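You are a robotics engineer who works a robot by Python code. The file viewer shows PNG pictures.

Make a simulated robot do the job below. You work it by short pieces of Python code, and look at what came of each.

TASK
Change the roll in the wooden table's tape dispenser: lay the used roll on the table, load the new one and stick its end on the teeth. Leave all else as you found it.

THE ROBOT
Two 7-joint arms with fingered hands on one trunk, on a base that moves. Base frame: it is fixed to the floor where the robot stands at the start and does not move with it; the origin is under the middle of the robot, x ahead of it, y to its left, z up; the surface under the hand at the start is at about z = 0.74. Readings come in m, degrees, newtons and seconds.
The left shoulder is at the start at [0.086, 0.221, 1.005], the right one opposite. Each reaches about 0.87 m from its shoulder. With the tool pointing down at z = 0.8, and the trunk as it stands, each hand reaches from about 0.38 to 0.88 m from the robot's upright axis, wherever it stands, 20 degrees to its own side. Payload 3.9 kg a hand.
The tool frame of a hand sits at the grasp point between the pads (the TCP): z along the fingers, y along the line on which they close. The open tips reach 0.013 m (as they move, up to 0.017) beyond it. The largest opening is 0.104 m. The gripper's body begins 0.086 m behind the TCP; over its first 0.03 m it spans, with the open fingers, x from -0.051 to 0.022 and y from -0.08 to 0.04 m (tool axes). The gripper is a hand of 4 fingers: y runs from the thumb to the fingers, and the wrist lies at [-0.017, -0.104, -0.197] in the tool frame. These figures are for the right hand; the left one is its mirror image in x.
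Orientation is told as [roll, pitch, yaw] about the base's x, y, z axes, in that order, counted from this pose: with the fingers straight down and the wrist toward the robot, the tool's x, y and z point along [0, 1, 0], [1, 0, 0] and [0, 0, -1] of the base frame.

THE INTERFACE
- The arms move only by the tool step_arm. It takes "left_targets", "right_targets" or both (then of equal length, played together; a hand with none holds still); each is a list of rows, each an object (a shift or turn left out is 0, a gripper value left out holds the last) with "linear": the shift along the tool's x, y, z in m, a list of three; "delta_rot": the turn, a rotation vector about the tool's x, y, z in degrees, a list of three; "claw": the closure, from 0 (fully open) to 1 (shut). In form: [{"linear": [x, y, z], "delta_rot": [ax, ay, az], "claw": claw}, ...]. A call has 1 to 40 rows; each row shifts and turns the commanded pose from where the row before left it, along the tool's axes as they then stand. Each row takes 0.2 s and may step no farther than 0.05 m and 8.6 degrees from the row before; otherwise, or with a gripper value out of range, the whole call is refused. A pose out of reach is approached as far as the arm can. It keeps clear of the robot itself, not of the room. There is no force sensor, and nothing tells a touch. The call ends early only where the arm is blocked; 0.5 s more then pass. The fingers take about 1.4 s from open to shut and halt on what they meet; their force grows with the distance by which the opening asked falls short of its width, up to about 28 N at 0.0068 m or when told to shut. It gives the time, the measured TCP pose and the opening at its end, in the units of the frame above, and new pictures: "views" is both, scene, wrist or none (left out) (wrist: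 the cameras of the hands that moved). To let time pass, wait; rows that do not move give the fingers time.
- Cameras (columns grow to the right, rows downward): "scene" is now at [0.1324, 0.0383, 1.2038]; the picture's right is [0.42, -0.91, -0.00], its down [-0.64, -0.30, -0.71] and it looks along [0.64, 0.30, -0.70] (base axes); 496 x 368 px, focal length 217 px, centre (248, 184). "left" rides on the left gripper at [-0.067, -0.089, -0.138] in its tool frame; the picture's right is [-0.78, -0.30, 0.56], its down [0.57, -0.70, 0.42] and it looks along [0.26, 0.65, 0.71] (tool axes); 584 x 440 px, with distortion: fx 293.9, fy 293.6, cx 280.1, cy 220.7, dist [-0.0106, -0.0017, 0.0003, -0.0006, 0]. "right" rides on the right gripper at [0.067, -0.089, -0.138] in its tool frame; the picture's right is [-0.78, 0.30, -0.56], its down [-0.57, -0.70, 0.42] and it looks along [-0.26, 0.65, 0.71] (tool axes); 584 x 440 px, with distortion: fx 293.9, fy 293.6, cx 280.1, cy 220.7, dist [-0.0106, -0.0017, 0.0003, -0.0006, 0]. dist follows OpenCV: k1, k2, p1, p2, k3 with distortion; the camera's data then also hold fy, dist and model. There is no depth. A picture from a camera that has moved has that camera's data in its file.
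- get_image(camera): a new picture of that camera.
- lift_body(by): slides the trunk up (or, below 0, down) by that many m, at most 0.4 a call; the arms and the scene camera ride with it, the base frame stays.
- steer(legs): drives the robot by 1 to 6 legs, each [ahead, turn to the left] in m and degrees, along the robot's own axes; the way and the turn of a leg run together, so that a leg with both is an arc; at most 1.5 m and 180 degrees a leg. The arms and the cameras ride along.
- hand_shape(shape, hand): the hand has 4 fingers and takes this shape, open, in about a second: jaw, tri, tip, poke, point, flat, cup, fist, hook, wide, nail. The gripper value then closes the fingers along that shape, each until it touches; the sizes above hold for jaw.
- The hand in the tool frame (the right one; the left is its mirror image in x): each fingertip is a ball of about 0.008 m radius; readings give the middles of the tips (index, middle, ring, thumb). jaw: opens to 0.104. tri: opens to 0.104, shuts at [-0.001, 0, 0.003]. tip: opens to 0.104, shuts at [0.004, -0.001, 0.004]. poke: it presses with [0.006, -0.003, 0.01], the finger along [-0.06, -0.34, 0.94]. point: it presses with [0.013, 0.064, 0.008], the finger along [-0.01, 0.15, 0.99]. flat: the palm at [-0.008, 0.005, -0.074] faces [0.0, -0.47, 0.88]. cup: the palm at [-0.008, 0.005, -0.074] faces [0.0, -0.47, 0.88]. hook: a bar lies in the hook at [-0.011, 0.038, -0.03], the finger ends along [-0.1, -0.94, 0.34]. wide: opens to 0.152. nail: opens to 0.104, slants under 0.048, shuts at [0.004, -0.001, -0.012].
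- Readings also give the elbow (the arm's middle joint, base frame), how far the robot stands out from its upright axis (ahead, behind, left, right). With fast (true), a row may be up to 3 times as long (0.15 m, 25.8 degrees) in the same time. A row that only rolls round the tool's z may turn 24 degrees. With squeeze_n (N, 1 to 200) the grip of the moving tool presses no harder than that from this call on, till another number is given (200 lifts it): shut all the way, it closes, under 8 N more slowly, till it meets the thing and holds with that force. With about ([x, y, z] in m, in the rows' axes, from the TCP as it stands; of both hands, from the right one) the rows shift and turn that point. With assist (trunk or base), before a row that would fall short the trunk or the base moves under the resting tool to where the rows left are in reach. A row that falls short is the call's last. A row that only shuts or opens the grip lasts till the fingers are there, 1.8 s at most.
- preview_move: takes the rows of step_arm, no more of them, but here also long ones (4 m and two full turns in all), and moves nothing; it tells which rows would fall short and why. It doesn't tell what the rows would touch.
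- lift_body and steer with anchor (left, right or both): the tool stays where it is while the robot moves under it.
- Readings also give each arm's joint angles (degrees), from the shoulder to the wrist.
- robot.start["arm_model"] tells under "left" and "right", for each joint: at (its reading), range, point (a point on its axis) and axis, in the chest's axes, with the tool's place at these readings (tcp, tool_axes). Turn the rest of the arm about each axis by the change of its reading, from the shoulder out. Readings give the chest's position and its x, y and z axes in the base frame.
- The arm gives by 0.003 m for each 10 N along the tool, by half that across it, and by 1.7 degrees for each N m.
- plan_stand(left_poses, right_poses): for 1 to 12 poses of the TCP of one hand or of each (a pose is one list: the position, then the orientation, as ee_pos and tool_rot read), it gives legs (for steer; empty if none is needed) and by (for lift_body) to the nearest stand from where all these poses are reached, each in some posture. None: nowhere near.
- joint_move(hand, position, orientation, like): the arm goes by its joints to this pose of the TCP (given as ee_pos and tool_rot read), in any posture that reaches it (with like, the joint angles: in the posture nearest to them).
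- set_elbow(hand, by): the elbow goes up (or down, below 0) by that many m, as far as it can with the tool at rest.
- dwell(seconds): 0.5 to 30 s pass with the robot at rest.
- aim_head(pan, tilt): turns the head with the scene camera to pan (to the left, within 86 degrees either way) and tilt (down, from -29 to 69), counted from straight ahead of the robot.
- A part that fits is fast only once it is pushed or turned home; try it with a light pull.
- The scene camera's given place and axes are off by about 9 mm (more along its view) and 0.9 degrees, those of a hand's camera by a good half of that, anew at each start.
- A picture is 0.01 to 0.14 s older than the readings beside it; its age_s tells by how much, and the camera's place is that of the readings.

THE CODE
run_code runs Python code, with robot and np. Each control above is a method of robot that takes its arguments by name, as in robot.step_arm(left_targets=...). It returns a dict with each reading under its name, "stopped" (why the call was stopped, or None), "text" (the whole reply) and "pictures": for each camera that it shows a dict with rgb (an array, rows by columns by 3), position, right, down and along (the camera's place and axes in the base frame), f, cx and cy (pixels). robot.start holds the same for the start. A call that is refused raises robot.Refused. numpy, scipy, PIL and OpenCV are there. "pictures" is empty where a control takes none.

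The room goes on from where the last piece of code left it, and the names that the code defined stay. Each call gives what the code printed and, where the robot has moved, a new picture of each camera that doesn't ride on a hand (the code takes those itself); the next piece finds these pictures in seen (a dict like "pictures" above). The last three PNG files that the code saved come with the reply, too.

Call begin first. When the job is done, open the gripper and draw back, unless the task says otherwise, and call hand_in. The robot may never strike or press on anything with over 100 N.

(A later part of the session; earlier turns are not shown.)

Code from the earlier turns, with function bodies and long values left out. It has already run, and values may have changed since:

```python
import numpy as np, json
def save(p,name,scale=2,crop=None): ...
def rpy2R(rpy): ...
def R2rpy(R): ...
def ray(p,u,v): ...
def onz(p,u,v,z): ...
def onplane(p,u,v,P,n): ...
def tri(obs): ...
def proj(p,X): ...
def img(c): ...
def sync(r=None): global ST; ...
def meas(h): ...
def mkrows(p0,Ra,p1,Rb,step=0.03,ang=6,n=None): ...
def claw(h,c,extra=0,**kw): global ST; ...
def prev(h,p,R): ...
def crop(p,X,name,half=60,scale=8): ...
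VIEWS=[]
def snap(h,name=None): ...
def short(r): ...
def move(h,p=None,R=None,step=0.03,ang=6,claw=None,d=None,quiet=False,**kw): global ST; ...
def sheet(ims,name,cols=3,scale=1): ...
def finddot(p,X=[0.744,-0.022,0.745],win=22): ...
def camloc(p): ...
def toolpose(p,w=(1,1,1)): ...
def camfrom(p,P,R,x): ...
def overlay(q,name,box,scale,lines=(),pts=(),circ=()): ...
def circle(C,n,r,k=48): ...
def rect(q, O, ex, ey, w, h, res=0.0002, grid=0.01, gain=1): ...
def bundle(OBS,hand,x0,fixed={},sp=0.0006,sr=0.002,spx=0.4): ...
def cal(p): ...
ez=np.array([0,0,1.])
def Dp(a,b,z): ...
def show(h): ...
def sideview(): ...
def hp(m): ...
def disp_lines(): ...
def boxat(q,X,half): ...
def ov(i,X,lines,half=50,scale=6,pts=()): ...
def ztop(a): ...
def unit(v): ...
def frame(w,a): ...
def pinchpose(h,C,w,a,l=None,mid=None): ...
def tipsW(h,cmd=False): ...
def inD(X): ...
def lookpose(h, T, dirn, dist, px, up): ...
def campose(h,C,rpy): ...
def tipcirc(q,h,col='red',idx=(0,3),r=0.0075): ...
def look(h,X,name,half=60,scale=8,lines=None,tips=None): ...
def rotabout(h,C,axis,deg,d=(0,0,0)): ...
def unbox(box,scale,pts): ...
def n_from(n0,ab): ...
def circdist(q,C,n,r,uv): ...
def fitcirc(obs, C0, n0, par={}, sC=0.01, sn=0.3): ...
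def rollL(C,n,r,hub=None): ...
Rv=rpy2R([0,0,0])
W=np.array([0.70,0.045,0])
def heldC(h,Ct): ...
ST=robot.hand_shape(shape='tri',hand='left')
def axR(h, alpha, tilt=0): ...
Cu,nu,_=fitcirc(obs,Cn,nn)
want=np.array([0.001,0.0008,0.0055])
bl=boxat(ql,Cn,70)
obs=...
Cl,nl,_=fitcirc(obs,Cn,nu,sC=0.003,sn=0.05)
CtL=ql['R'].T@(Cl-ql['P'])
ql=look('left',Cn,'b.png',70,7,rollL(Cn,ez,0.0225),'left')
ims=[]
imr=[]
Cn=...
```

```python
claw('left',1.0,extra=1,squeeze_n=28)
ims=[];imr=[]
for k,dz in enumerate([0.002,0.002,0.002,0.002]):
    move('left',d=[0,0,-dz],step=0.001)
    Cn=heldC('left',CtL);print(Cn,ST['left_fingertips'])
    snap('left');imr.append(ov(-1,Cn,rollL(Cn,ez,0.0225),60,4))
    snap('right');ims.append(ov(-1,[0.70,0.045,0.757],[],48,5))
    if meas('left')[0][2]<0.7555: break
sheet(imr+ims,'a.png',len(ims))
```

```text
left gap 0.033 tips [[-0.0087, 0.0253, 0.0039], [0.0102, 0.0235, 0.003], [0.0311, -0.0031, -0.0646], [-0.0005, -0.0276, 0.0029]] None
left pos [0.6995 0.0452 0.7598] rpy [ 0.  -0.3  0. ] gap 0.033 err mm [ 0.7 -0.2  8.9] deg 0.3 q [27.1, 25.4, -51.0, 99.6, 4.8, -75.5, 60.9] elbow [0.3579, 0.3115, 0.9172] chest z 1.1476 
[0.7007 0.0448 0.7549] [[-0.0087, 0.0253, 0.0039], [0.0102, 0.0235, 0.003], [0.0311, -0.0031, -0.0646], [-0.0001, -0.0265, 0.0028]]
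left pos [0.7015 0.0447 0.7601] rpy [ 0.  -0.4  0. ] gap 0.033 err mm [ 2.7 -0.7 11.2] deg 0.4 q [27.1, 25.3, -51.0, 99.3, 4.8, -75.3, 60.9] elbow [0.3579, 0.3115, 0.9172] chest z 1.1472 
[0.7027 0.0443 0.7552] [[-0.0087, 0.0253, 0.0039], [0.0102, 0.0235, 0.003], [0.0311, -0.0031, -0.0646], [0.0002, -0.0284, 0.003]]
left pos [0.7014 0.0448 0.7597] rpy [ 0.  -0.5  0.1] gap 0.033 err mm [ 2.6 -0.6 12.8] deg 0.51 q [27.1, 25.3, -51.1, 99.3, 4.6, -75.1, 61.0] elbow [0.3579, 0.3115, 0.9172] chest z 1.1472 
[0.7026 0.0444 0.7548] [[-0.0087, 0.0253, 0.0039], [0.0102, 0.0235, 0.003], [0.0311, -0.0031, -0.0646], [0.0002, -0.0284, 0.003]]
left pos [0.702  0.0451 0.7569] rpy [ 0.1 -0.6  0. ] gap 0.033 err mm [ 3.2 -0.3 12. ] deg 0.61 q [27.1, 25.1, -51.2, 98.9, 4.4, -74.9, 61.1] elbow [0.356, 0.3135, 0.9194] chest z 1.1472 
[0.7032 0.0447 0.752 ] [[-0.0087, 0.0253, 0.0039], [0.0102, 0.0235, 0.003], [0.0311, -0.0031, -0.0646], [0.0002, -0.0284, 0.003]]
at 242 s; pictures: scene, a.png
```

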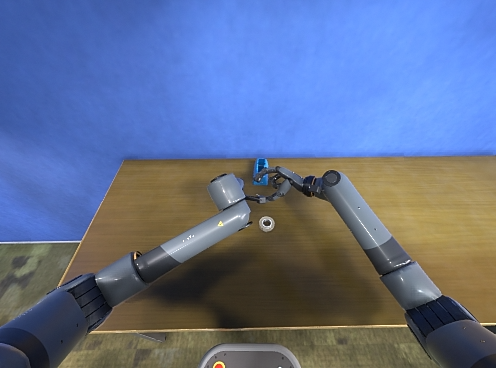

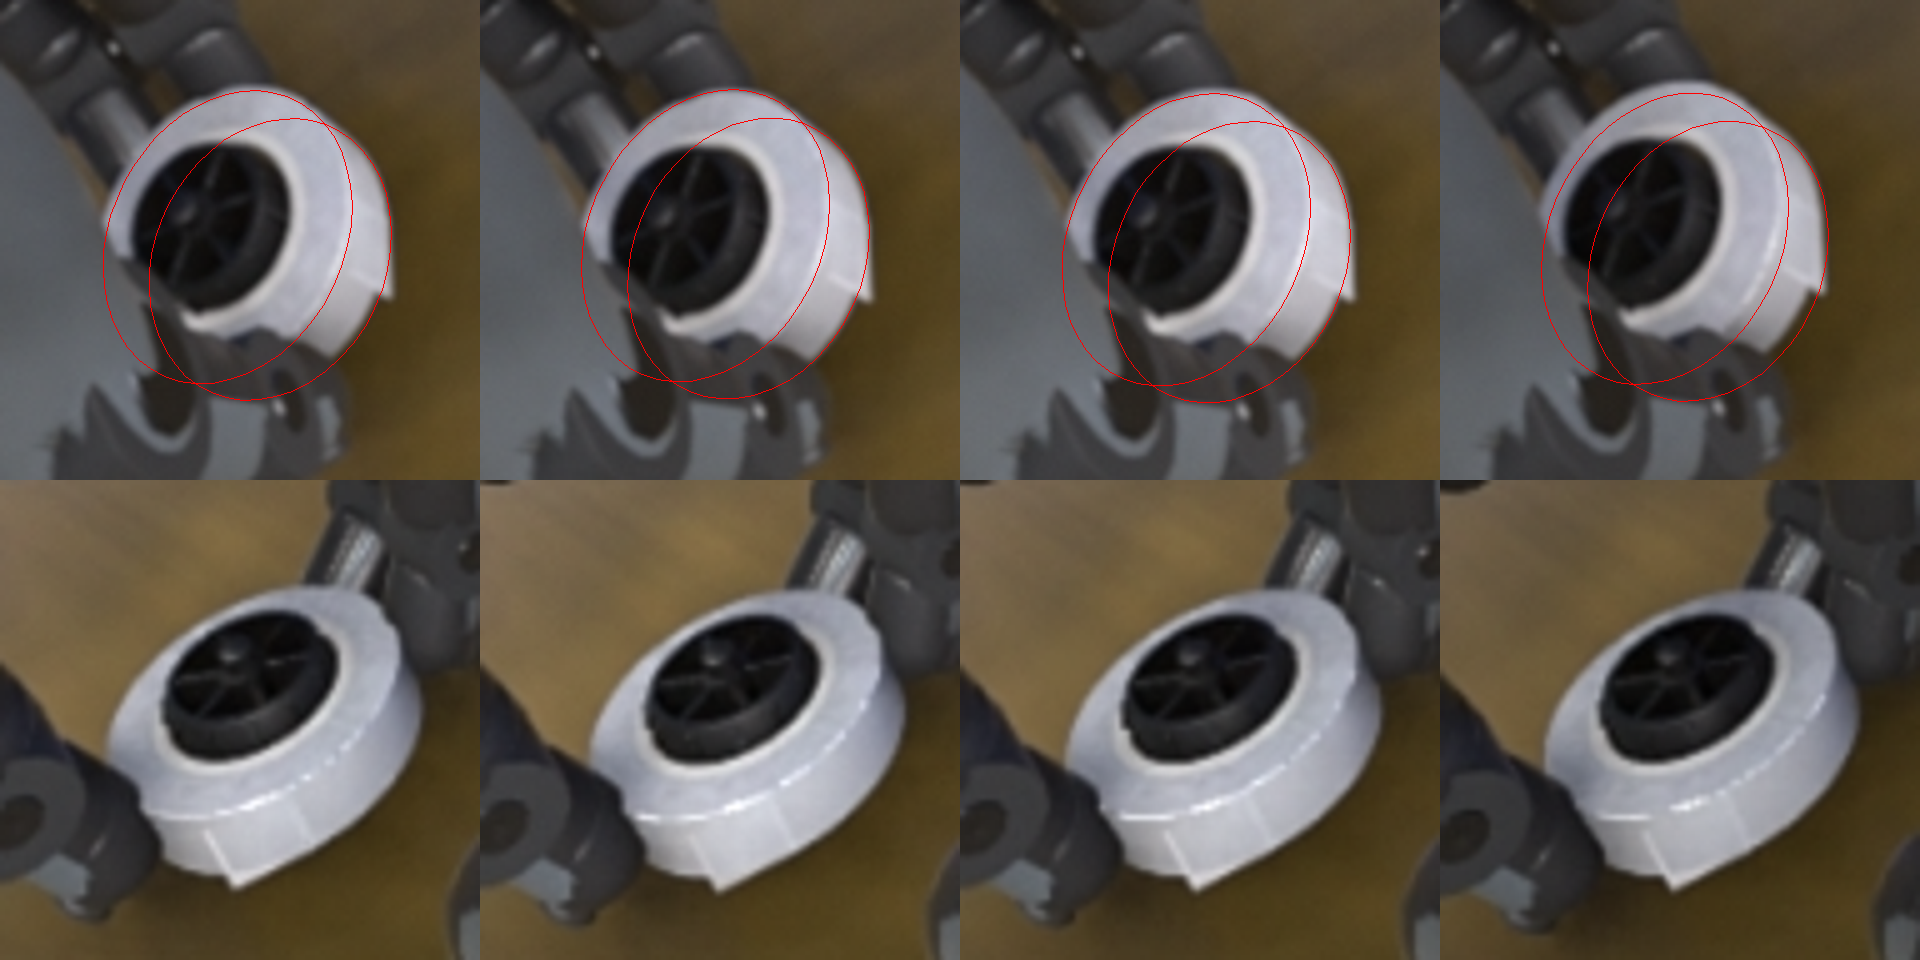

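```python
move('left',d=[0,0,0.024],step=0.003)
claw('left',1.0,extra=1,squeeze_n=16)
move('right',[0.70,-0.14,0.86],[30,-5,40],step=0.02,ang=5)
ST=robot.hand_shape(shape='point',hand='right')
print(ST['right_fingertips'],ST['right_finger_gap'])
el=np.radians(54);fdir=np.array([0,np.cos(el),-np.sin(el)])
Rp=frame(fdir,[0,1,1])@frame([-0.01,0.15,0.99],[0,1,0]).T
print(R2rpy(Rp))
tipR=np.array(ST['right_fingertips'][0])
Cn=heldC('left',CtL)
T=Cn+[0,0,0.0155+0.007+0.005]
prev('right',T-fdir*0.03+[0,-0.03,0]-Rp@tipR,Rp)
```

```text
left pos [0.6998 0.0445 0.7696] rpy [0.2 0.1 0. ] gap 0.0326 err mm [ 1.  -0.9  0.7] deg 0.22 q [28.1, 26.0, -51.0, 101.2, 6.3, -77.6, 61.0] elbow [0.3622, 0.3184, 0.9193] chest z 1.146 
left gap 0.0334 tips [[-0.0083, 0.0261, 0.0045], [0.0102, 0.0235, 0.003], [0.0298, -0.004, -0.0653], [0.0013, -0.0276, 0.0024]] None
right pos [ 0.6999 -0.1388  0.8617] rpy [29.9 -5.2 40.3] gap 0.0602 err mm [-0.1  1.2  1.7] deg 0.37 q [26.2, 44.8, -20.7, 99.3, 86.4, -66.9, -3.9] elbow [0.3479, -0.4073, 0.9742] chest z 1.146 
[[0.0124, 0.0626, 0.0002], [-0.0112, -0.0086, -0.05], [-0.0299, -0.0093, -0.0569], [0.0207, 0.0326, -0.0261]] 0.0001
[  0.5787 -27.3848  90.    ]
every row is in reach
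right fingertips at the last pose, as now bent (base frame): [[0.7, -0.002, 0.817], [0.725, -0.087, 0.828], [0.744, -0.093, 0.834], [0.693, -0.041, 0.826]]
at 248 s; pictures: scene
```

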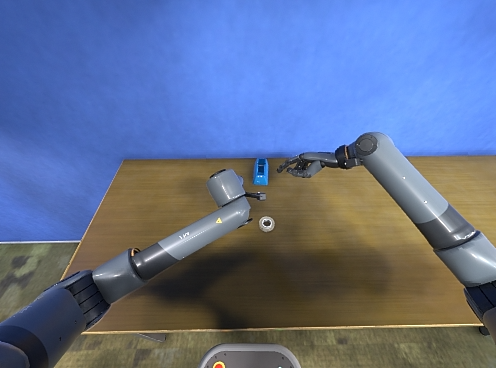

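```python
Cn=heldC('left',np.array([0.0005,0.0008,0.0035]));print(Cn)
T=Cn+[0,0,0.0155+0.007+0.005]
move('right',T+[0,-0.09,0.03]-Rp@tipR,Rp,step=0.02,ang=5)
move('right',T+[0,-0.035,0.004]-Rp@tipR,Rp,step=0.01)
ql=look('left',Cn,'b.png',90,5,rollL(Cn,ez,0.0225),'right')
qr=look('right',Cn,'a.png',70,7,rollL(Cn,ez,0.0225),'right')
save(qr,'c.png',2)
```

```text
[0.7008 0.0449 0.7661]
right pos [ 0.7138 -0.0992  0.795 ] rpy [  0.6 -27.4  90.5] gap 0.0959 err mm [0.6 1.5 0.1] deg 0.51 q [33.1, 30.8, -19.9, 74.5, 100.9, -78.0, -75.3] elbow [0.3867, -0.3429, 0.955] chest z 1.146 
right pos [ 0.7138 -0.0434  0.7688] rpy [  0.7 -27.4  90.4] gap 0.0959 err mm [ 0.6  2.3 -0.1] deg 0.47 q [34.3, 24.9, -23.7, 71.8, 97.1, -73.2, -75.4] elbow [0.3964, -0.3143, 0.9438] chest z 1.146
at 252 s; pictures: scene, b.png, a.png, c.png
```

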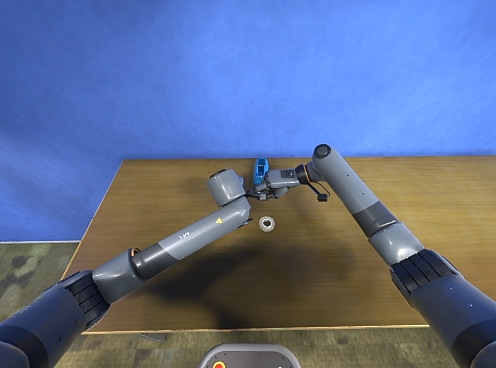

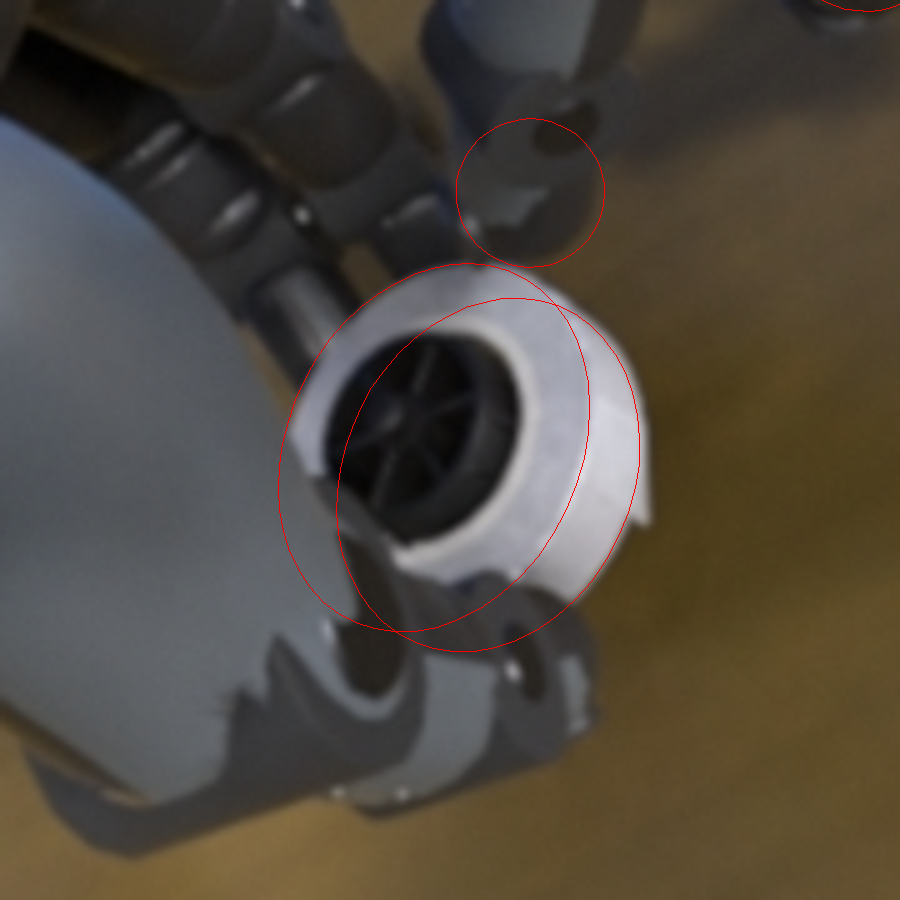

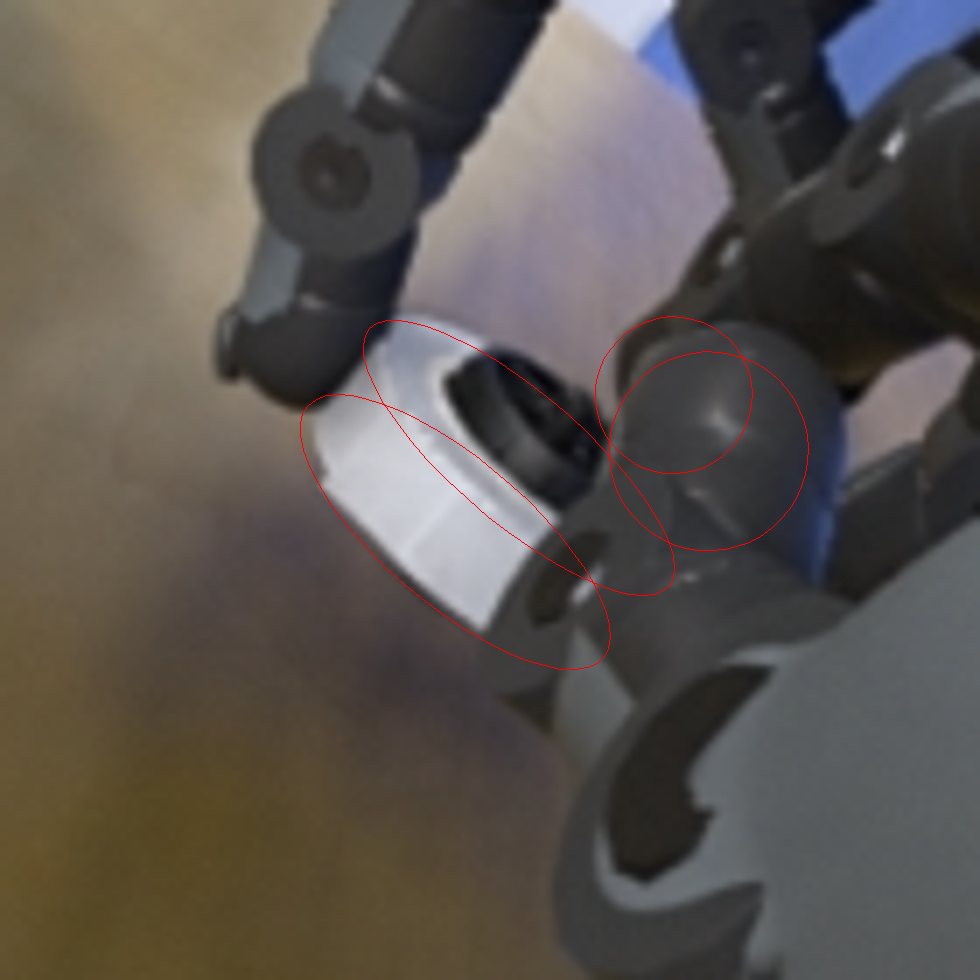

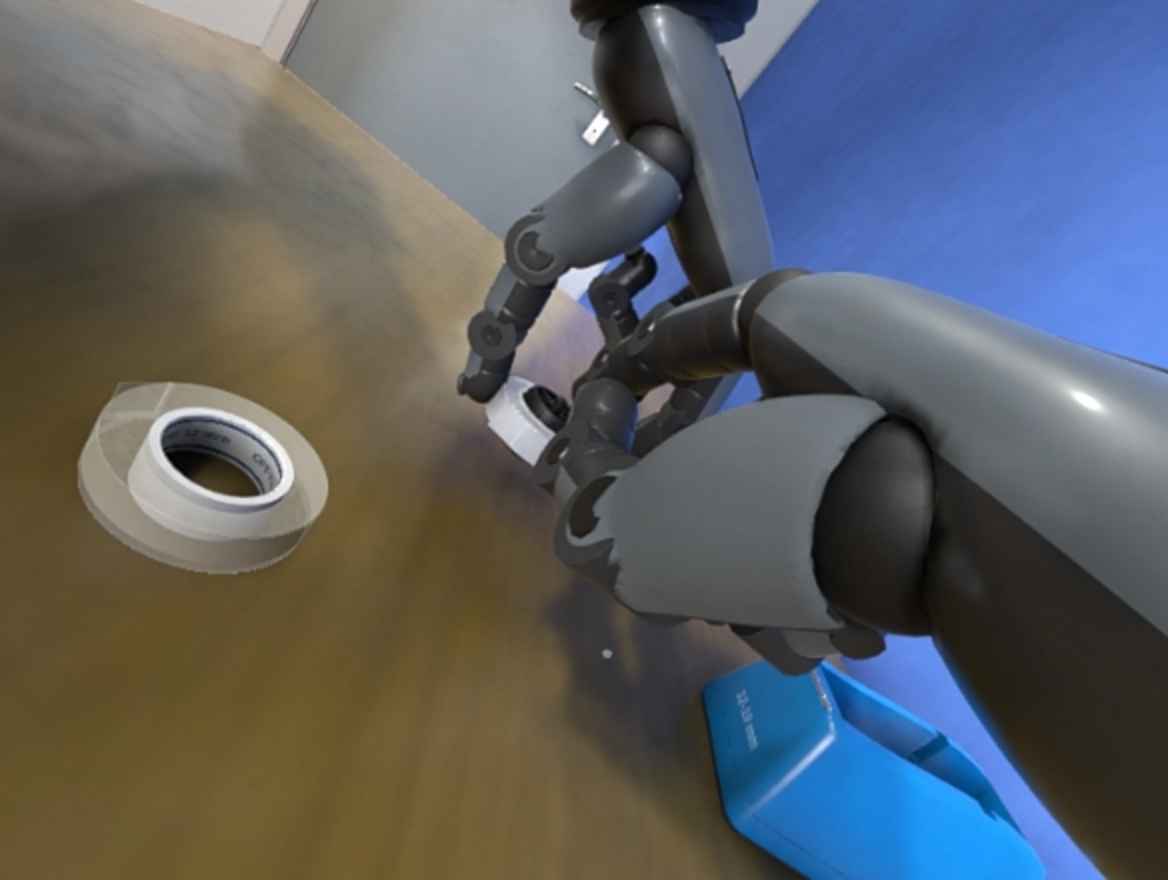

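```python
move('right',T+[-0.0005,-0.002,0]-Rp@tipR,Rp,step=0.006)
ims=[];imr=[]
for k,dz in enumerate([0.0,0.006,0.003,0.003]):
    if dz: move('right',d=[0,0,-dz],step=0.001)
    show('left');print(tipsW('right')[0],ST['right_fingertips'][0])
    snap('left');q=cal(VIEWS[-1]);imr.append(ov(-1,Cn,rollL(Cn,ez,0.0225)+tipcirc(q,'right','yellow',(0,)),60,4))
    snap('right');ims.append(ov(-1,Cn,[],48,5))
sheet(imr+ims,'a.png',len(ims))
```

```text
right pos [ 0.7125 -0.0107  0.7656] rpy [  0.7 -27.4  90.4] gap 0.0959 err mm [-0.2  2.   0.7] deg 0.47 q [35.8, 22.7, -26.9, 71.1, 96.4, -69.7, -74.1] elbow [0.4032, -0.3002, 0.9457] chest z 1.1457 
left pos [0.7    0.0446 0.7696] rpy [0.2 0.1 0. ] gap 0.0341 err mm [ 1.2 -0.8  0.7] deg 0.22 q [28.2, 26.0, -50.9, 101.2, 6.3, -77.6, 61.0] elbow [0.3622, 0.3184, 0.9193] chest z 1.1457 
[0.6997 0.0448 0.7944] [0.0124, 0.0626, 0.0002]
right pos [ 0.7121 -0.0114  0.7593] rpy [  0.7 -27.4  90.4] gap 0.0959 err mm [-0.6  1.3  0.4] deg 0.47 q [35.6, 22.3, -26.9, 70.1, 96.4, -69.7, -75.2] elbow [0.4014, -0.3002, 0.9423] chest z 1.1457 
left pos [0.7    0.0446 0.7694] rpy [0.2 0.1 0. ] gap 0.0341 err mm [ 1.2 -0.8  0.5] deg 0.22 q [28.1, 26.0, -51.0, 101.2, 6.3, -77.6, 61.0] elbow [0.3622, 0.3184, 0.9193] chest z 1.1457 
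[0.6993 0.0441 0.7881] [0.0124, 0.0626, 0.0002]
right pos [ 0.713  -0.0098  0.756 ] rpy [  0.8 -27.5  90.4] gap 0.0 err mm [0.3 2.9 0.1] deg 0.55 q [35.7, 22.0, -26.9, 69.3, 96.5, -69.7, -75.8] elbow [0.3997, -0.2986, 0.9428] chest z 1.1457 
left pos [0.6995 0.0454 0.7694] rpy [0.2 0.1 0. ] gap 0.0346 err mm [ 0.7 -0.   0.5] deg 0.22 q [28.1, 26.0, -51.0, 101.1, 6.3, -77.5, 61.0] elbow [0.3622, 0.3184, 0.9193] chest z 1.1457 
[0.6994 0.0466 0.7855] [0.0132, 0.0637, 0.0001]
right pos [ 0.7139 -0.0089  0.7535] rpy [  0.7 -27.8  90.5] gap 0.0 err mm [1.2 3.8 0.6] deg 0.7 q [35.8, 21.7, -26.7, 68.6, 96.7, -69.8, -76.4] elbow [0.4026, -0.2979, 0.9461] chest z 1.1457 
left pos [0.6992 0.0452 0.7676] rpy [0.2 0.1 0. ] gap 0.0346 err mm [ 0.4 -0.2 -1.3] deg 0.22 q [28.1, 26.0, -51.0, 101.1, 6.2, -77.4, 61.0] elbow [0.3621, 0.315, 0.9212] chest z 1.1457 
[0.7015 0.0477 0.7849] [0.0119, 0.0648, -0.0012]
at 258 s; pictures: scene, a.png
```

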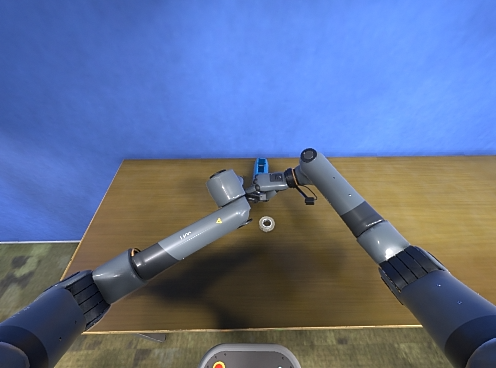

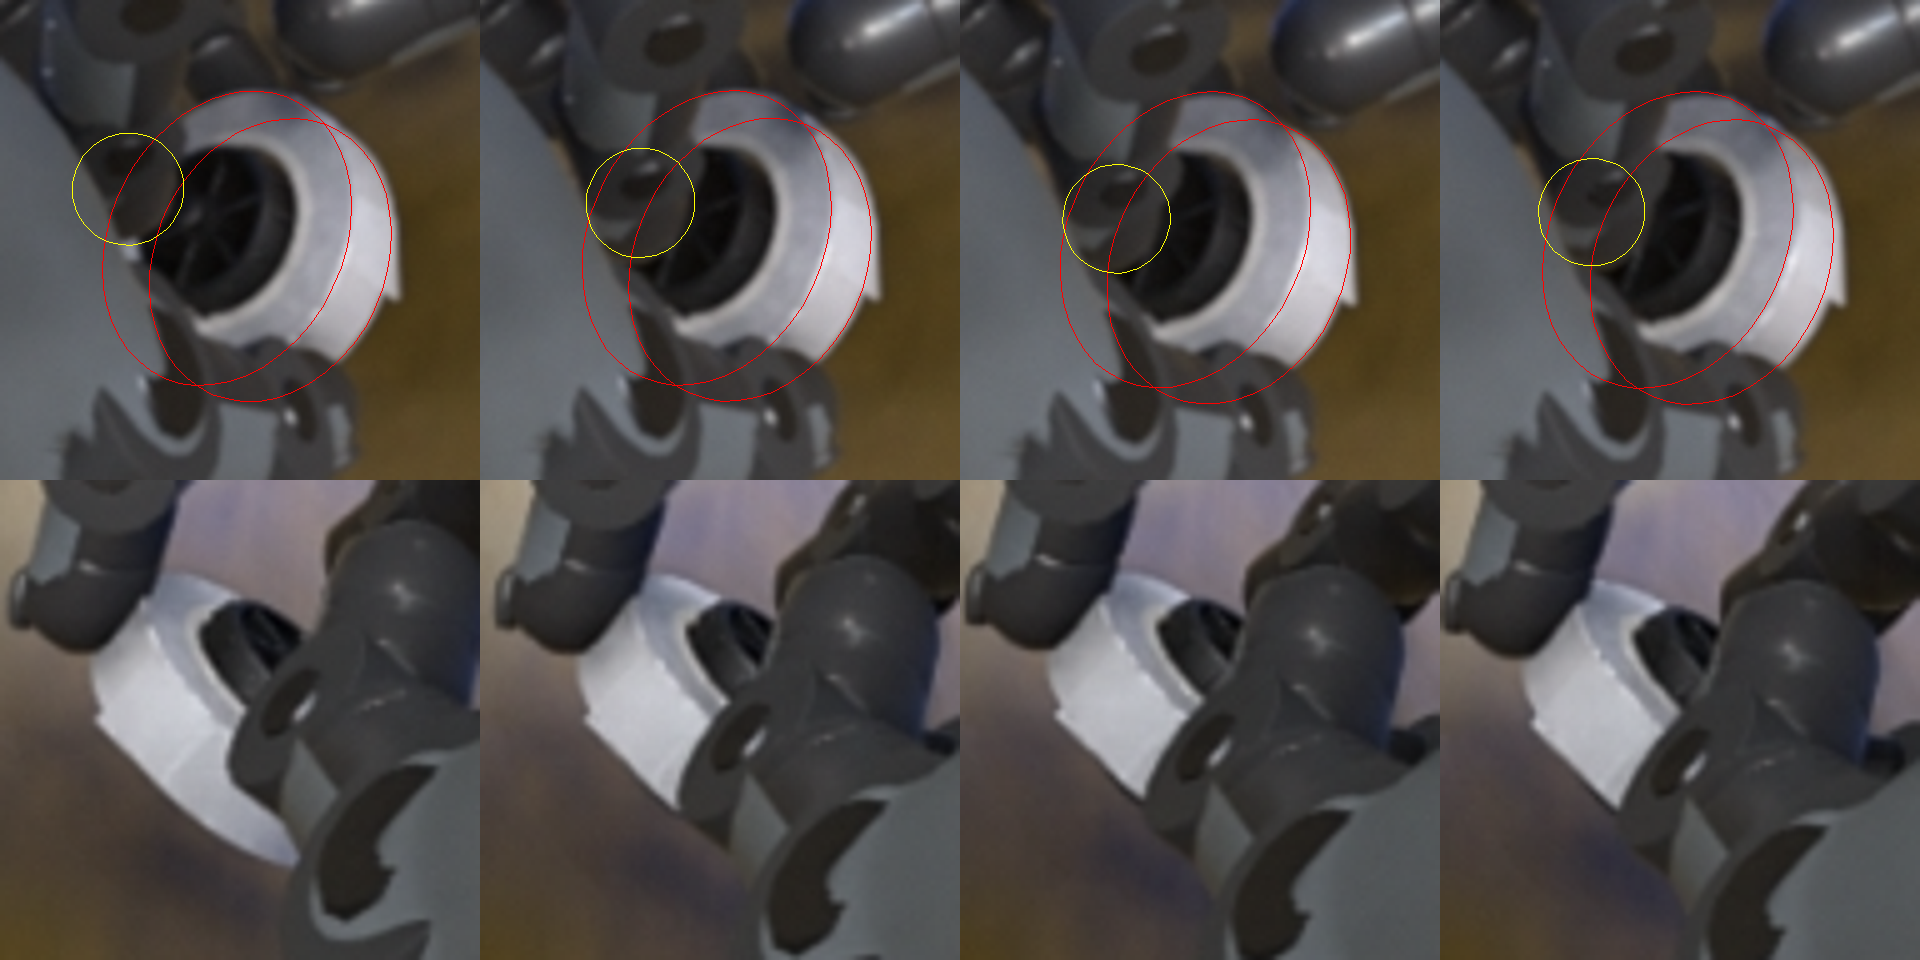

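```python
ims=[];imr=[]
for k,dz in enumerate([0.003,0.003,0.003,0.003]):
    move('right',d=[0,-0.0015,-dz],step=0.001)
    show('left');print(tipsW('right')[0],ST['right_fingertips'][0])
    snap('left');q=cal(VIEWS[-1]);imr.append(ov(-1,Cn,rollL(Cn,ez,0.0225)+tipcirc(q,'right','yellow',(0,)),60,4))
    snap('right');ims.append(ov(-1,Cn,[],48,5))
    if tipsW('right')[0][2]<0.779: break
sheet(imr+ims,'a.png',len(ims))
```

```text
right pos [ 0.7133 -0.0115  0.7519] rpy [  0.8 -28.1  90.3] gap 0.0 err mm [0.6 2.7 2. ] deg 0.84 q [35.6, 21.7, -26.5, 68.4, 97.0, -69.9, -76.9] elbow [0.4037, -0.2954, 0.9435] chest z 1.1457 
left pos [0.7001 0.0454 0.7675] rpy [0.2 0.1 0. ] gap 0.0346 err mm [ 1.3 -0.  -1.4] deg 0.22 q [28.1, 26.0, -51.1, 101.0, 6.2, -77.3, 61.1] elbow [0.3621, 0.315, 0.9212] chest z 1.1457 
[0.7011 0.045  0.7836] [0.0119, 0.0648, -0.0012]
right pos [ 0.7135 -0.0136  0.7504] rpy [  0.9 -28.4  90.2] gap 0.0 err mm [0.8 2.1 3.5] deg 1.11 q [35.6, 21.6, -26.3, 67.8, 97.3, -70.1, -77.5] elbow [0.3995, -0.2955, 0.9424] chest z 1.1457 
left pos [0.7002 0.0446 0.7668] rpy [0.2 0.1 0. ] gap 0.0346 err mm [ 1.4 -0.8 -2.1] deg 0.22 q [28.0, 26.0, -51.1, 100.9, 6.1, -77.3, 61.1] elbow [0.3621, 0.315, 0.9212] chest z 1.1457 
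[0.7014 0.0427 0.7824] [0.0119, 0.0648, -0.0012]
right pos [ 0.7116 -0.0161  0.7469] rpy [  0.9 -28.1  90.3] gap 0.0958 err mm [-1.1  1.1  3. ] deg 0.89 q [35.5, 21.5, -26.3, 67.0, 97.2, -70.2, -78.3] elbow [0.3995, -0.2955, 0.9424] chest z 1.146 
left pos [0.7027 0.0444 0.7734] rpy [ 0.2 -0.3  0. ] gap 0.0263 err mm [ 3.9 -1.   4.5] deg 0.36 q [28.3, 26.0, -50.9, 101.3, 6.1, -77.6, 61.0] elbow [0.3615, 0.3132, 0.9198] chest z 1.146 
[0.6994 0.0366 0.7739] [0.0119, 0.0593, 0.0012]
at 261 s; pictures: scene, a.png
```

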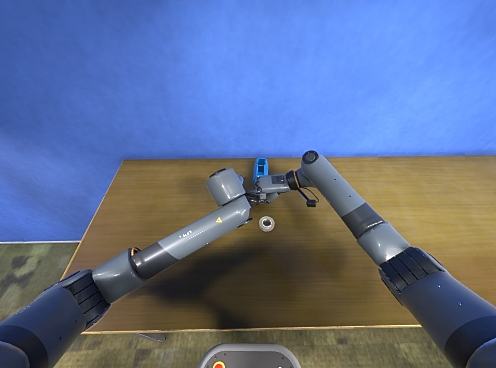

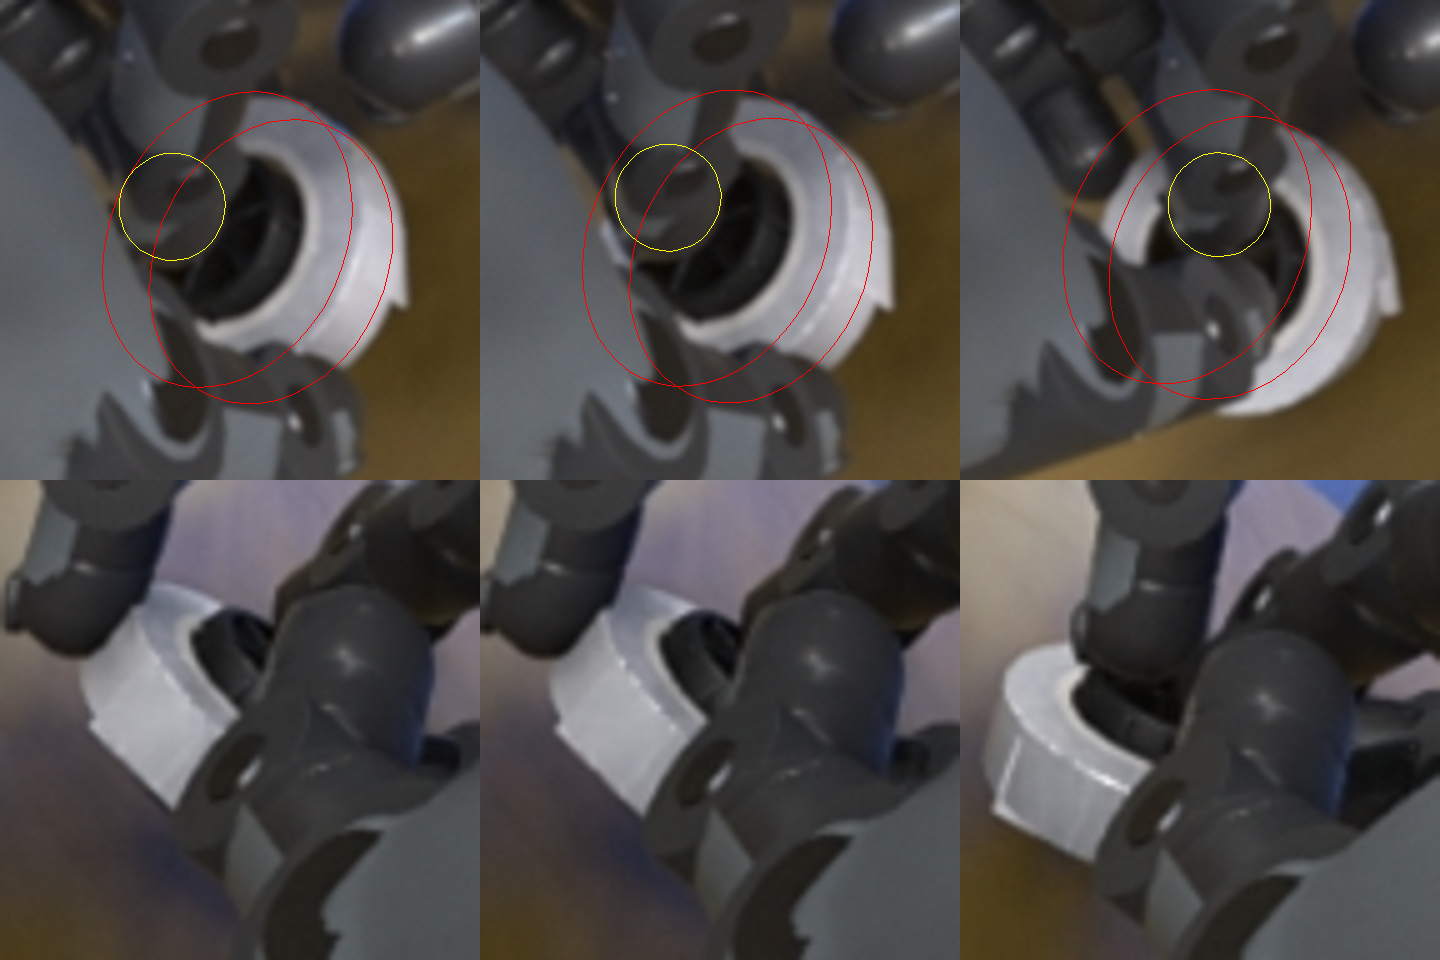

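```python
move('left',d=[0,0,0.006],step=0.002,claw=0.45)
ST=robot.step_arm(left_targets=[{}]*3);print(ST['left_finger_gap'])
move('left',d=[0,0.0,0.012],step=0.003)
move('left',d=[0,0.03,0.01],step=0.01)
move('right',d=[0,0,0.008],step=0.001)
move('right',d=[0,-0.01,0.02],step=0.005)
move('right',d=[0,-0.04,0.01],step=0.015)
X=np.array([0.70,0.04,0.755])
ql=look('left',X,'b.png',60,8,None,None)
qr=look('right',X,'a.png',60,8,None,None)
```

```text
left pos [0.6997 0.0441 0.7763] rpy [ 0.1  0.3 -0.1] gap 0.0463 err mm [ 0.9 -1.3  1.4] deg 0.33 q [28.4, 26.1, -50.5, 101.9, 6.7, -78.4, 60.7] elbow [0.3653, 0.3169, 0.9216] chest z 1.1458 
0.0559
left pos [0.7    0.0447 0.7894] rpy [ 0.2  0.3 -0.1] gap 0.0559 err mm [ 1.2 -0.7  2.5] deg 0.37 q [28.9, 26.3, -49.7, 103.5, 7.4, -80.2, 60.1] elbow [0.3661, 0.316, 0.9236] chest z 1.1458 
left pos [0.6993 0.0766 0.7989] rpy [ 0.1  0.3 -0.1] gap 0.0559 err mm [0.5 1.2 2. ] deg 0.33 q [26.8, 30.1, -46.5, 107.3, 9.6, -80.1, 57.6] elbow [0.3569, 0.34, 0.9294] chest z 1.1458 
right pos [ 0.7127 -0.0157  0.7522] rpy [  0.6 -27.4  90.4] gap 0.096 err mm [0.  1.5 0.3] deg 0.41 q [35.5, 22.1, -26.5, 68.6, 96.5, -70.1, -76.7] elbow [0.4003, -0.2977, 0.9417] chest z 1.1471 
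right pos [ 0.7125 -0.0244  0.7724] rpy [  0.7 -27.4  90.3] gap 0.096 err mm [-0.2  2.8  0.5] deg 0.37 q [35.1, 24.1, -25.5, 72.4, 96.8, -71.2, -73.9] elbow [0.3985, -0.3101, 0.9456] chest z 1.1471 
right pos [ 0.7116 -0.0663  0.7806] rpy [  0.6 -27.4  90.3] gap 0.096 err mm [-1.1  0.9 -1.3] deg 0.31 q [33.5, 27.8, -22.6, 74.0, 98.9, -74.7, -74.8] elbow [0.3914, -0.3294, 0.9495] chest z 1.1471
at 272 s; pictures: scene, b.png, a.png
```

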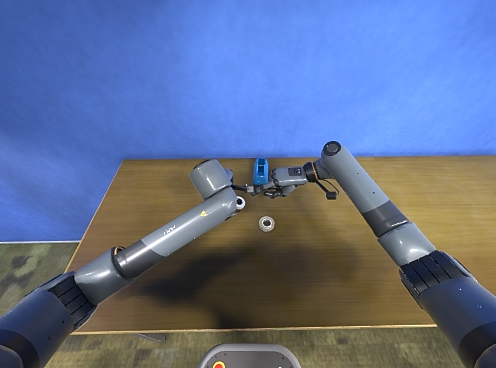

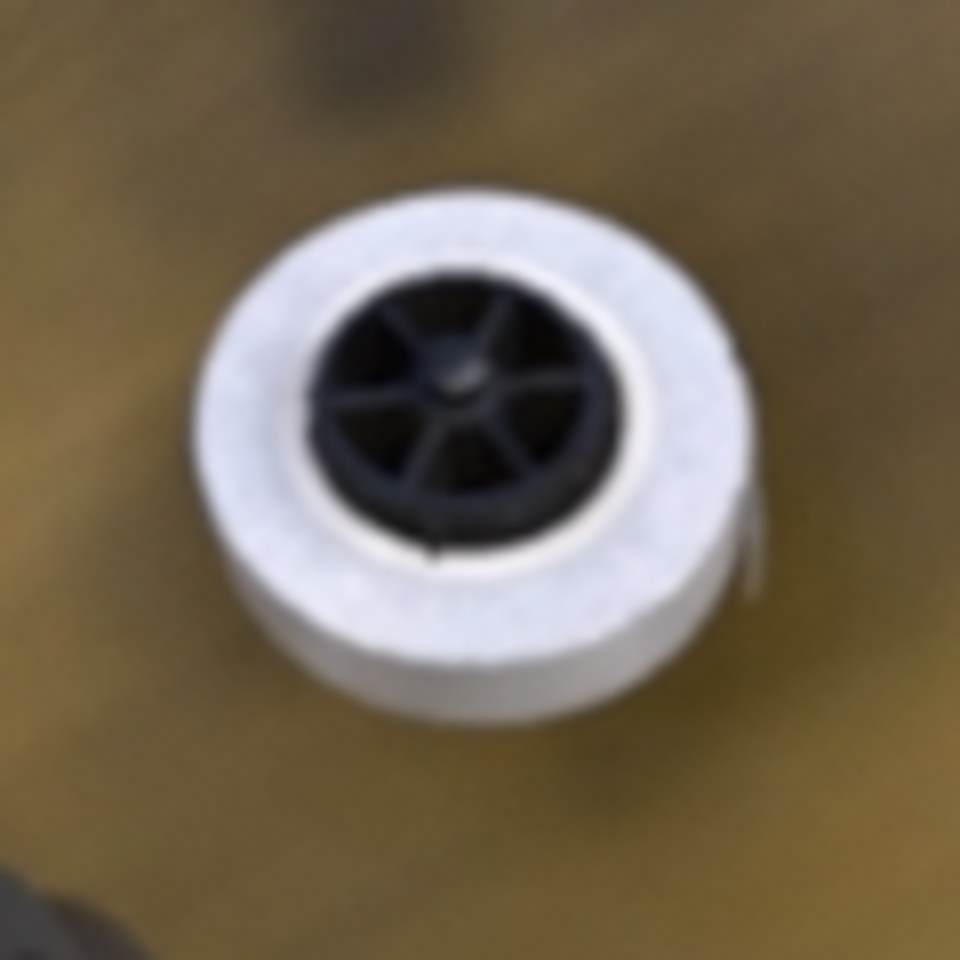

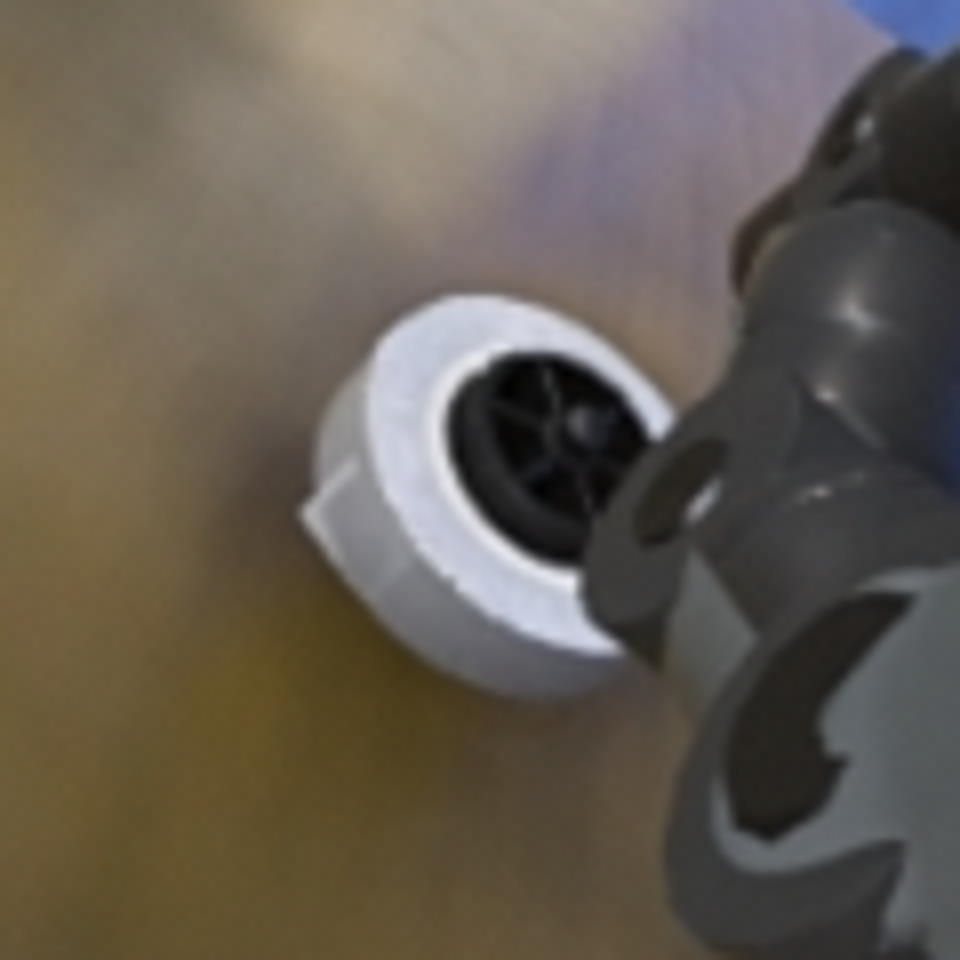

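```python
bl=boxat(ql,X,60);br=boxat(qr,X,60)
obs=[(ql,unbox(bl,8,[(470,188),(300,240),(195,420),(260,580),(470,663),(680,590),(752,420),(680,270)]),0.006,0.0225),(ql,unbox(bl,8,[(480,725),(330,685),(650,680)]),-0.006,0.0225),
(qr,unbox(br,8,[(480,294),(380,345),(372,440),(470,595),(590,652),(620,355)]),0.006,0.0225),(qr,unbox(br,8,[(318,440),(540,698),(420,655)]),-0.006,0.0225),
(ql,unbox(bl,8,[(460,372)]),'pin',0),(qr,unbox(br,8,[(590,423)]),'pin',0),(ql,unbox(bl,8,[(458,388)]),'h',0),(qr,unbox(br,8,[(567,442)]),'h',0)]
Cu,nu,pu=fitcirc(obs,X,[-0.3,-0.1,0.9],dict(pin=0.015,h=0.011))
move('left',[0.68,0.20,0.88],Rv,step=0.02)
move('right',[0.70,-0.10,0.86],[0,-10,45],step=0.02)
ST=robot.hand_shape(shape='fist',hand='right')
def handpts(h,P,R,shape='fist'):
    s=1 if h=='right' else -1
    B={'fist':([-0.051,-0.052,-0.129],[0.029,0.042,-0.01]),'jaw':([-0.051,-0.069,-0.129],[0.025,0.075,0.014])}[shape]
    pts=[[s*x,y,z] for x in(B[0][0],B[1][0]) for y in(B[0][1],B[1][1]) for z in(B[0][2],B[1][2])]
    return P+np.array(pts)@R.T
for dirn,up in [([0.05,0.1,-1],[-0.5,-1,0]),([0.3,0.1,-1],[-1,0,0])]:
  for px in [(130,200),(110,260)]:
    P,R=lookpose('right',Cu,dirn,0.115,px,up);print(P,R2rpy(R),handpts('right',P,R)[:,2].min(),P+R@[-0.017,-0.104,-0.197])
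```

```text
C [0.7027 0.0394 0.7569] n [ 0.0139 -0.3463  0.938 ] {'pin': 0.0141, 'h': 0.0102} rms px 0.47 sd mm [0.2 0.2 0.2] deg [0.8 0.8]
left pos [0.681  0.1991 0.8824] rpy [ 0.1  0.2 -0.1] gap 0.0559 err mm [ 1.  -0.9  2.4] deg 0.25 q [18.7, 46.1, -27.6, 124.2, 25.2, -84.3, 47.7] elbow [0.3146, 0.4138, 0.9592] chest z 1.1485 
right pos [ 0.6999 -0.1007  0.8602] rpy [ -0.2 -10.2  45.2] gap 0.096 err mm [-0.1 -0.7  0.2] deg 0.33 q [21.0, 39.5, -28.1, 116.2, 46.7, -61.9, 1.3] elbow [0.3322, -0.3861, 0.9433] chest z 1.1486 
[0.7269 0.1231 0.7424] [-17.3398  29.2625 153.5622] 0.7226651539303294 [0.7047 0.0867 0.9617]
[0.7775 0.0765 0.7382] [-8.7615 13.6044 91.4218] 0.7336645449431531 [0.7657 0.0215 0.9544]
[0.7895 0.055  0.7594] [-28.4421  23.0898  84.6979] 0.7383442011286008 [0.7087 0.0378 0.967 ]
[ 0.7716 -0.0101  0.7454] [-8.4837  1.8964 27.5124] 0.7496177406563311 [ 0.6795 -0.0442  0.9461]
at 278 s; pictures: scene
```

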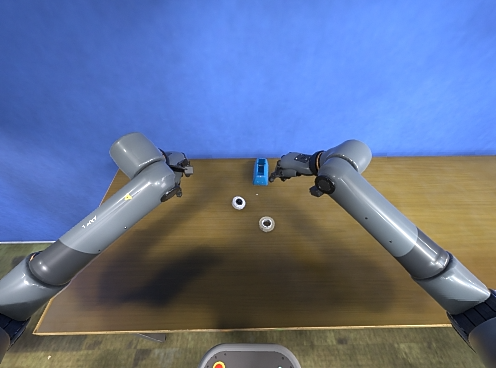

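```python
move('right',[0.68,-0.20,0.90],[0,0,0],step=0.02)
Rg=frame([1,0,0],-nu);print(R2rpy(Rg))
want=np.array([0.001,0.0008,0.0052])
Pg=Cu-Rg@want-np.array([0.001,-0.0007,0.0012])
move('left',Pg+nu*0.05,Rg,step=0.02)
move('left',Pg+nu*0.018,Rg,step=0.01)
ql=look('left',Cu,'b.png',70,7,rollL(Cu,nu,0.0225),'left')
print(ql['R'].T@(Cu-ql['P']))
```

```text
right pos [ 0.6811 -0.1987  0.8998] rpy [ 0.  -0.1  0.3] gap 0.0 err mm [ 1.1  1.3 -0.2] deg 0.32 q [18.0, 38.8, -22.7, 124.6, 22.5, -89.6, 41.5] elbow [0.3156, -0.3885, 0.9358] chest z 1.1486 
[20.2647  0.      0.    ]
left pos [0.7031 0.0218 0.8089] rpy [20.4 -0.2  0.1] gap 0.0562 err mm [1.6 1.7 1.8] deg 0.26 q [42.3, 18.5, -60.5, 93.0, 3.8, -96.6, 58.8] elbow [0.4185, 0.2587, 0.9523] chest z 1.1483 
left pos [0.7022 0.0303 0.779 ] rpy [20.3 -0.2  0. ] gap 0.0562 err mm [ 1.1 -0.8  1.9] deg 0.2 q [40.5, 20.2, -62.6, 91.7, 3.1, -92.8, 60.8] elbow [0.4084, 0.2738, 0.9471] chest z 1.1483 
[0.0006 0.0011 0.0232]
at 284 s; pictures: scene, b.png
```

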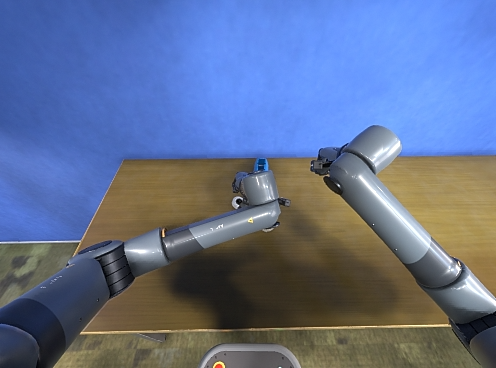

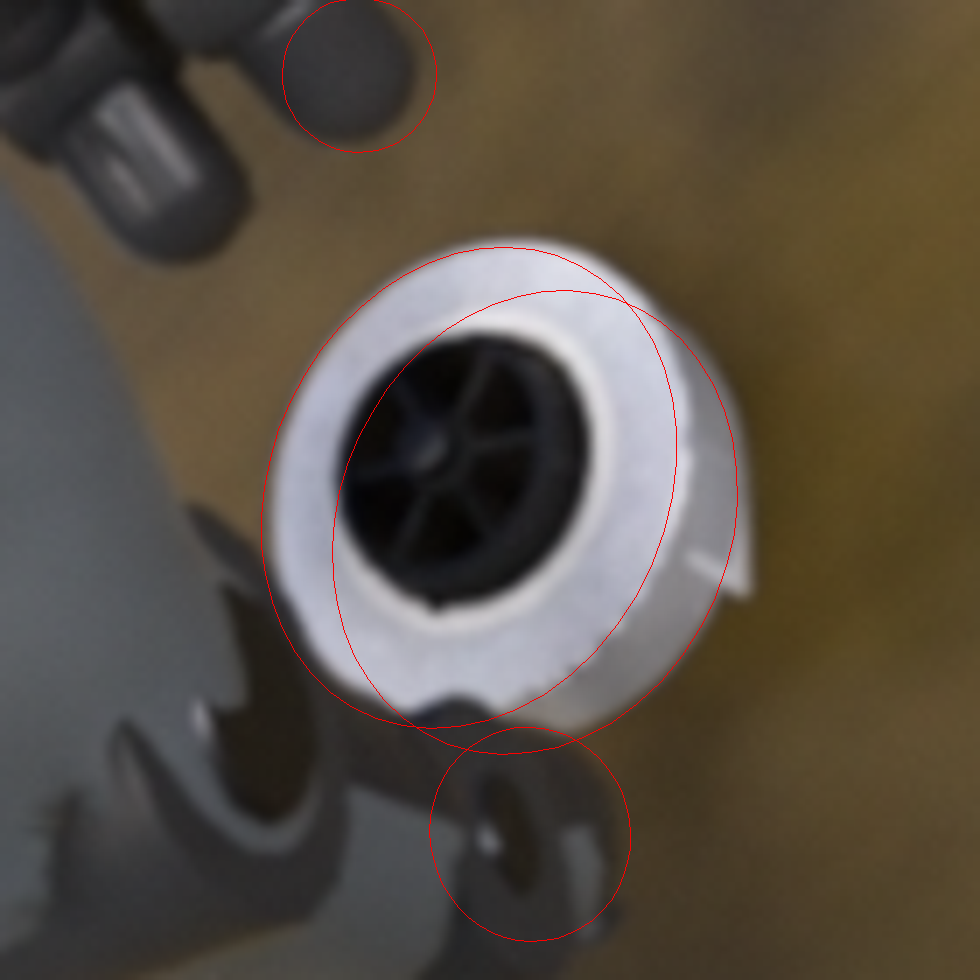

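```python
move('left',Pg-nu*0.0005,Rg,step=0.004)
claw('left',0.53,squeeze_n=8)
claw('left',1.0,extra=2,squeeze_n=8)
move('left',d=[0,0,0.02],step=0.005)
print(ST['left_fingertips'])
CtL=np.array([0.0005,0.0008,0.0048])
move('left',[0.68,0.05,0.90],Rv,step=0.02)
move('left',[0.66,0.0,0.99],[-75,-10,0],step=0.02,ang=5)
q=cal(snap('right'));print(q['position'])
Cn=heldC('left',CtL);print(Cn)
save(q,'a.png',2)
```

```text
left pos [0.7031 0.0386 0.7604] rpy [20.3 -0.2  0.1] gap 0.0562 err mm [2.3 1.1 0.7] deg 0.23 q [39.3, 20.6, -63.3, 90.2, 2.2, -90.5, 61.5] elbow [0.4086, 0.273, 0.9425] chest z 1.1483 
left gap 0.0477 tips [[-0.0108, 0.0321, 0.0054], [0.0108, 0.032, 0.0038], [0.0301, -0.0068, -0.0542], [-0.0002, -0.032, 0.0037]] None
left gap 0.0386 tips [[-0.009, 0.0278, 0.0037], [0.0107, 0.0263, 0.0045], [0.0303, -0.0071, -0.0612], [0.0008, -0.0293, 0.0027]] None
left pos [0.7029 0.0364 0.7817] rpy [20.3 -0.2  0.1] gap 0.0366 err mm [ 2.1 -1.1  2. ] deg 0.23 q [39.9, 21.0, -61.8, 92.8, 2.9, -92.9, 60.1] elbow [0.409, 0.2782, 0.9458] chest z 1.1483 
[[-0.009, 0.0278, 0.0037], [0.0107, 0.0263, 0.0045], [0.0302, -0.0033, -0.0636], [0.0007, -0.0282, 0.003]]
left pos [0.6828 0.0511 0.9019] rpy [ 0.3 -0.2  0.3] gap 0.0365 err mm [2.8 1.1 1.9] deg 0.47 q [34.2, 27.3, -43.0, 116.6, 14.1, -97.0, 57.8] elbow [0.3939, 0.3168, 0.9448] chest z 1.148 
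left pos [ 0.6618 -0.      0.9933] rpy [-75.1  -9.8   0.2] gap 0.0365 err mm [ 1.8 -0.   3.3] deg 0.29 q [3.4, 17.5, -17.6, 127.4, 50.9, -43.4, 48.6] elbow [0.2439, 0.3003, 0.8716] chest z 1.1482 
[ 0.6031 -0.1371  1.0293]
[ 0.6629 -0.0045  0.9917]
at 295 s; pictures: scene, a.png
```

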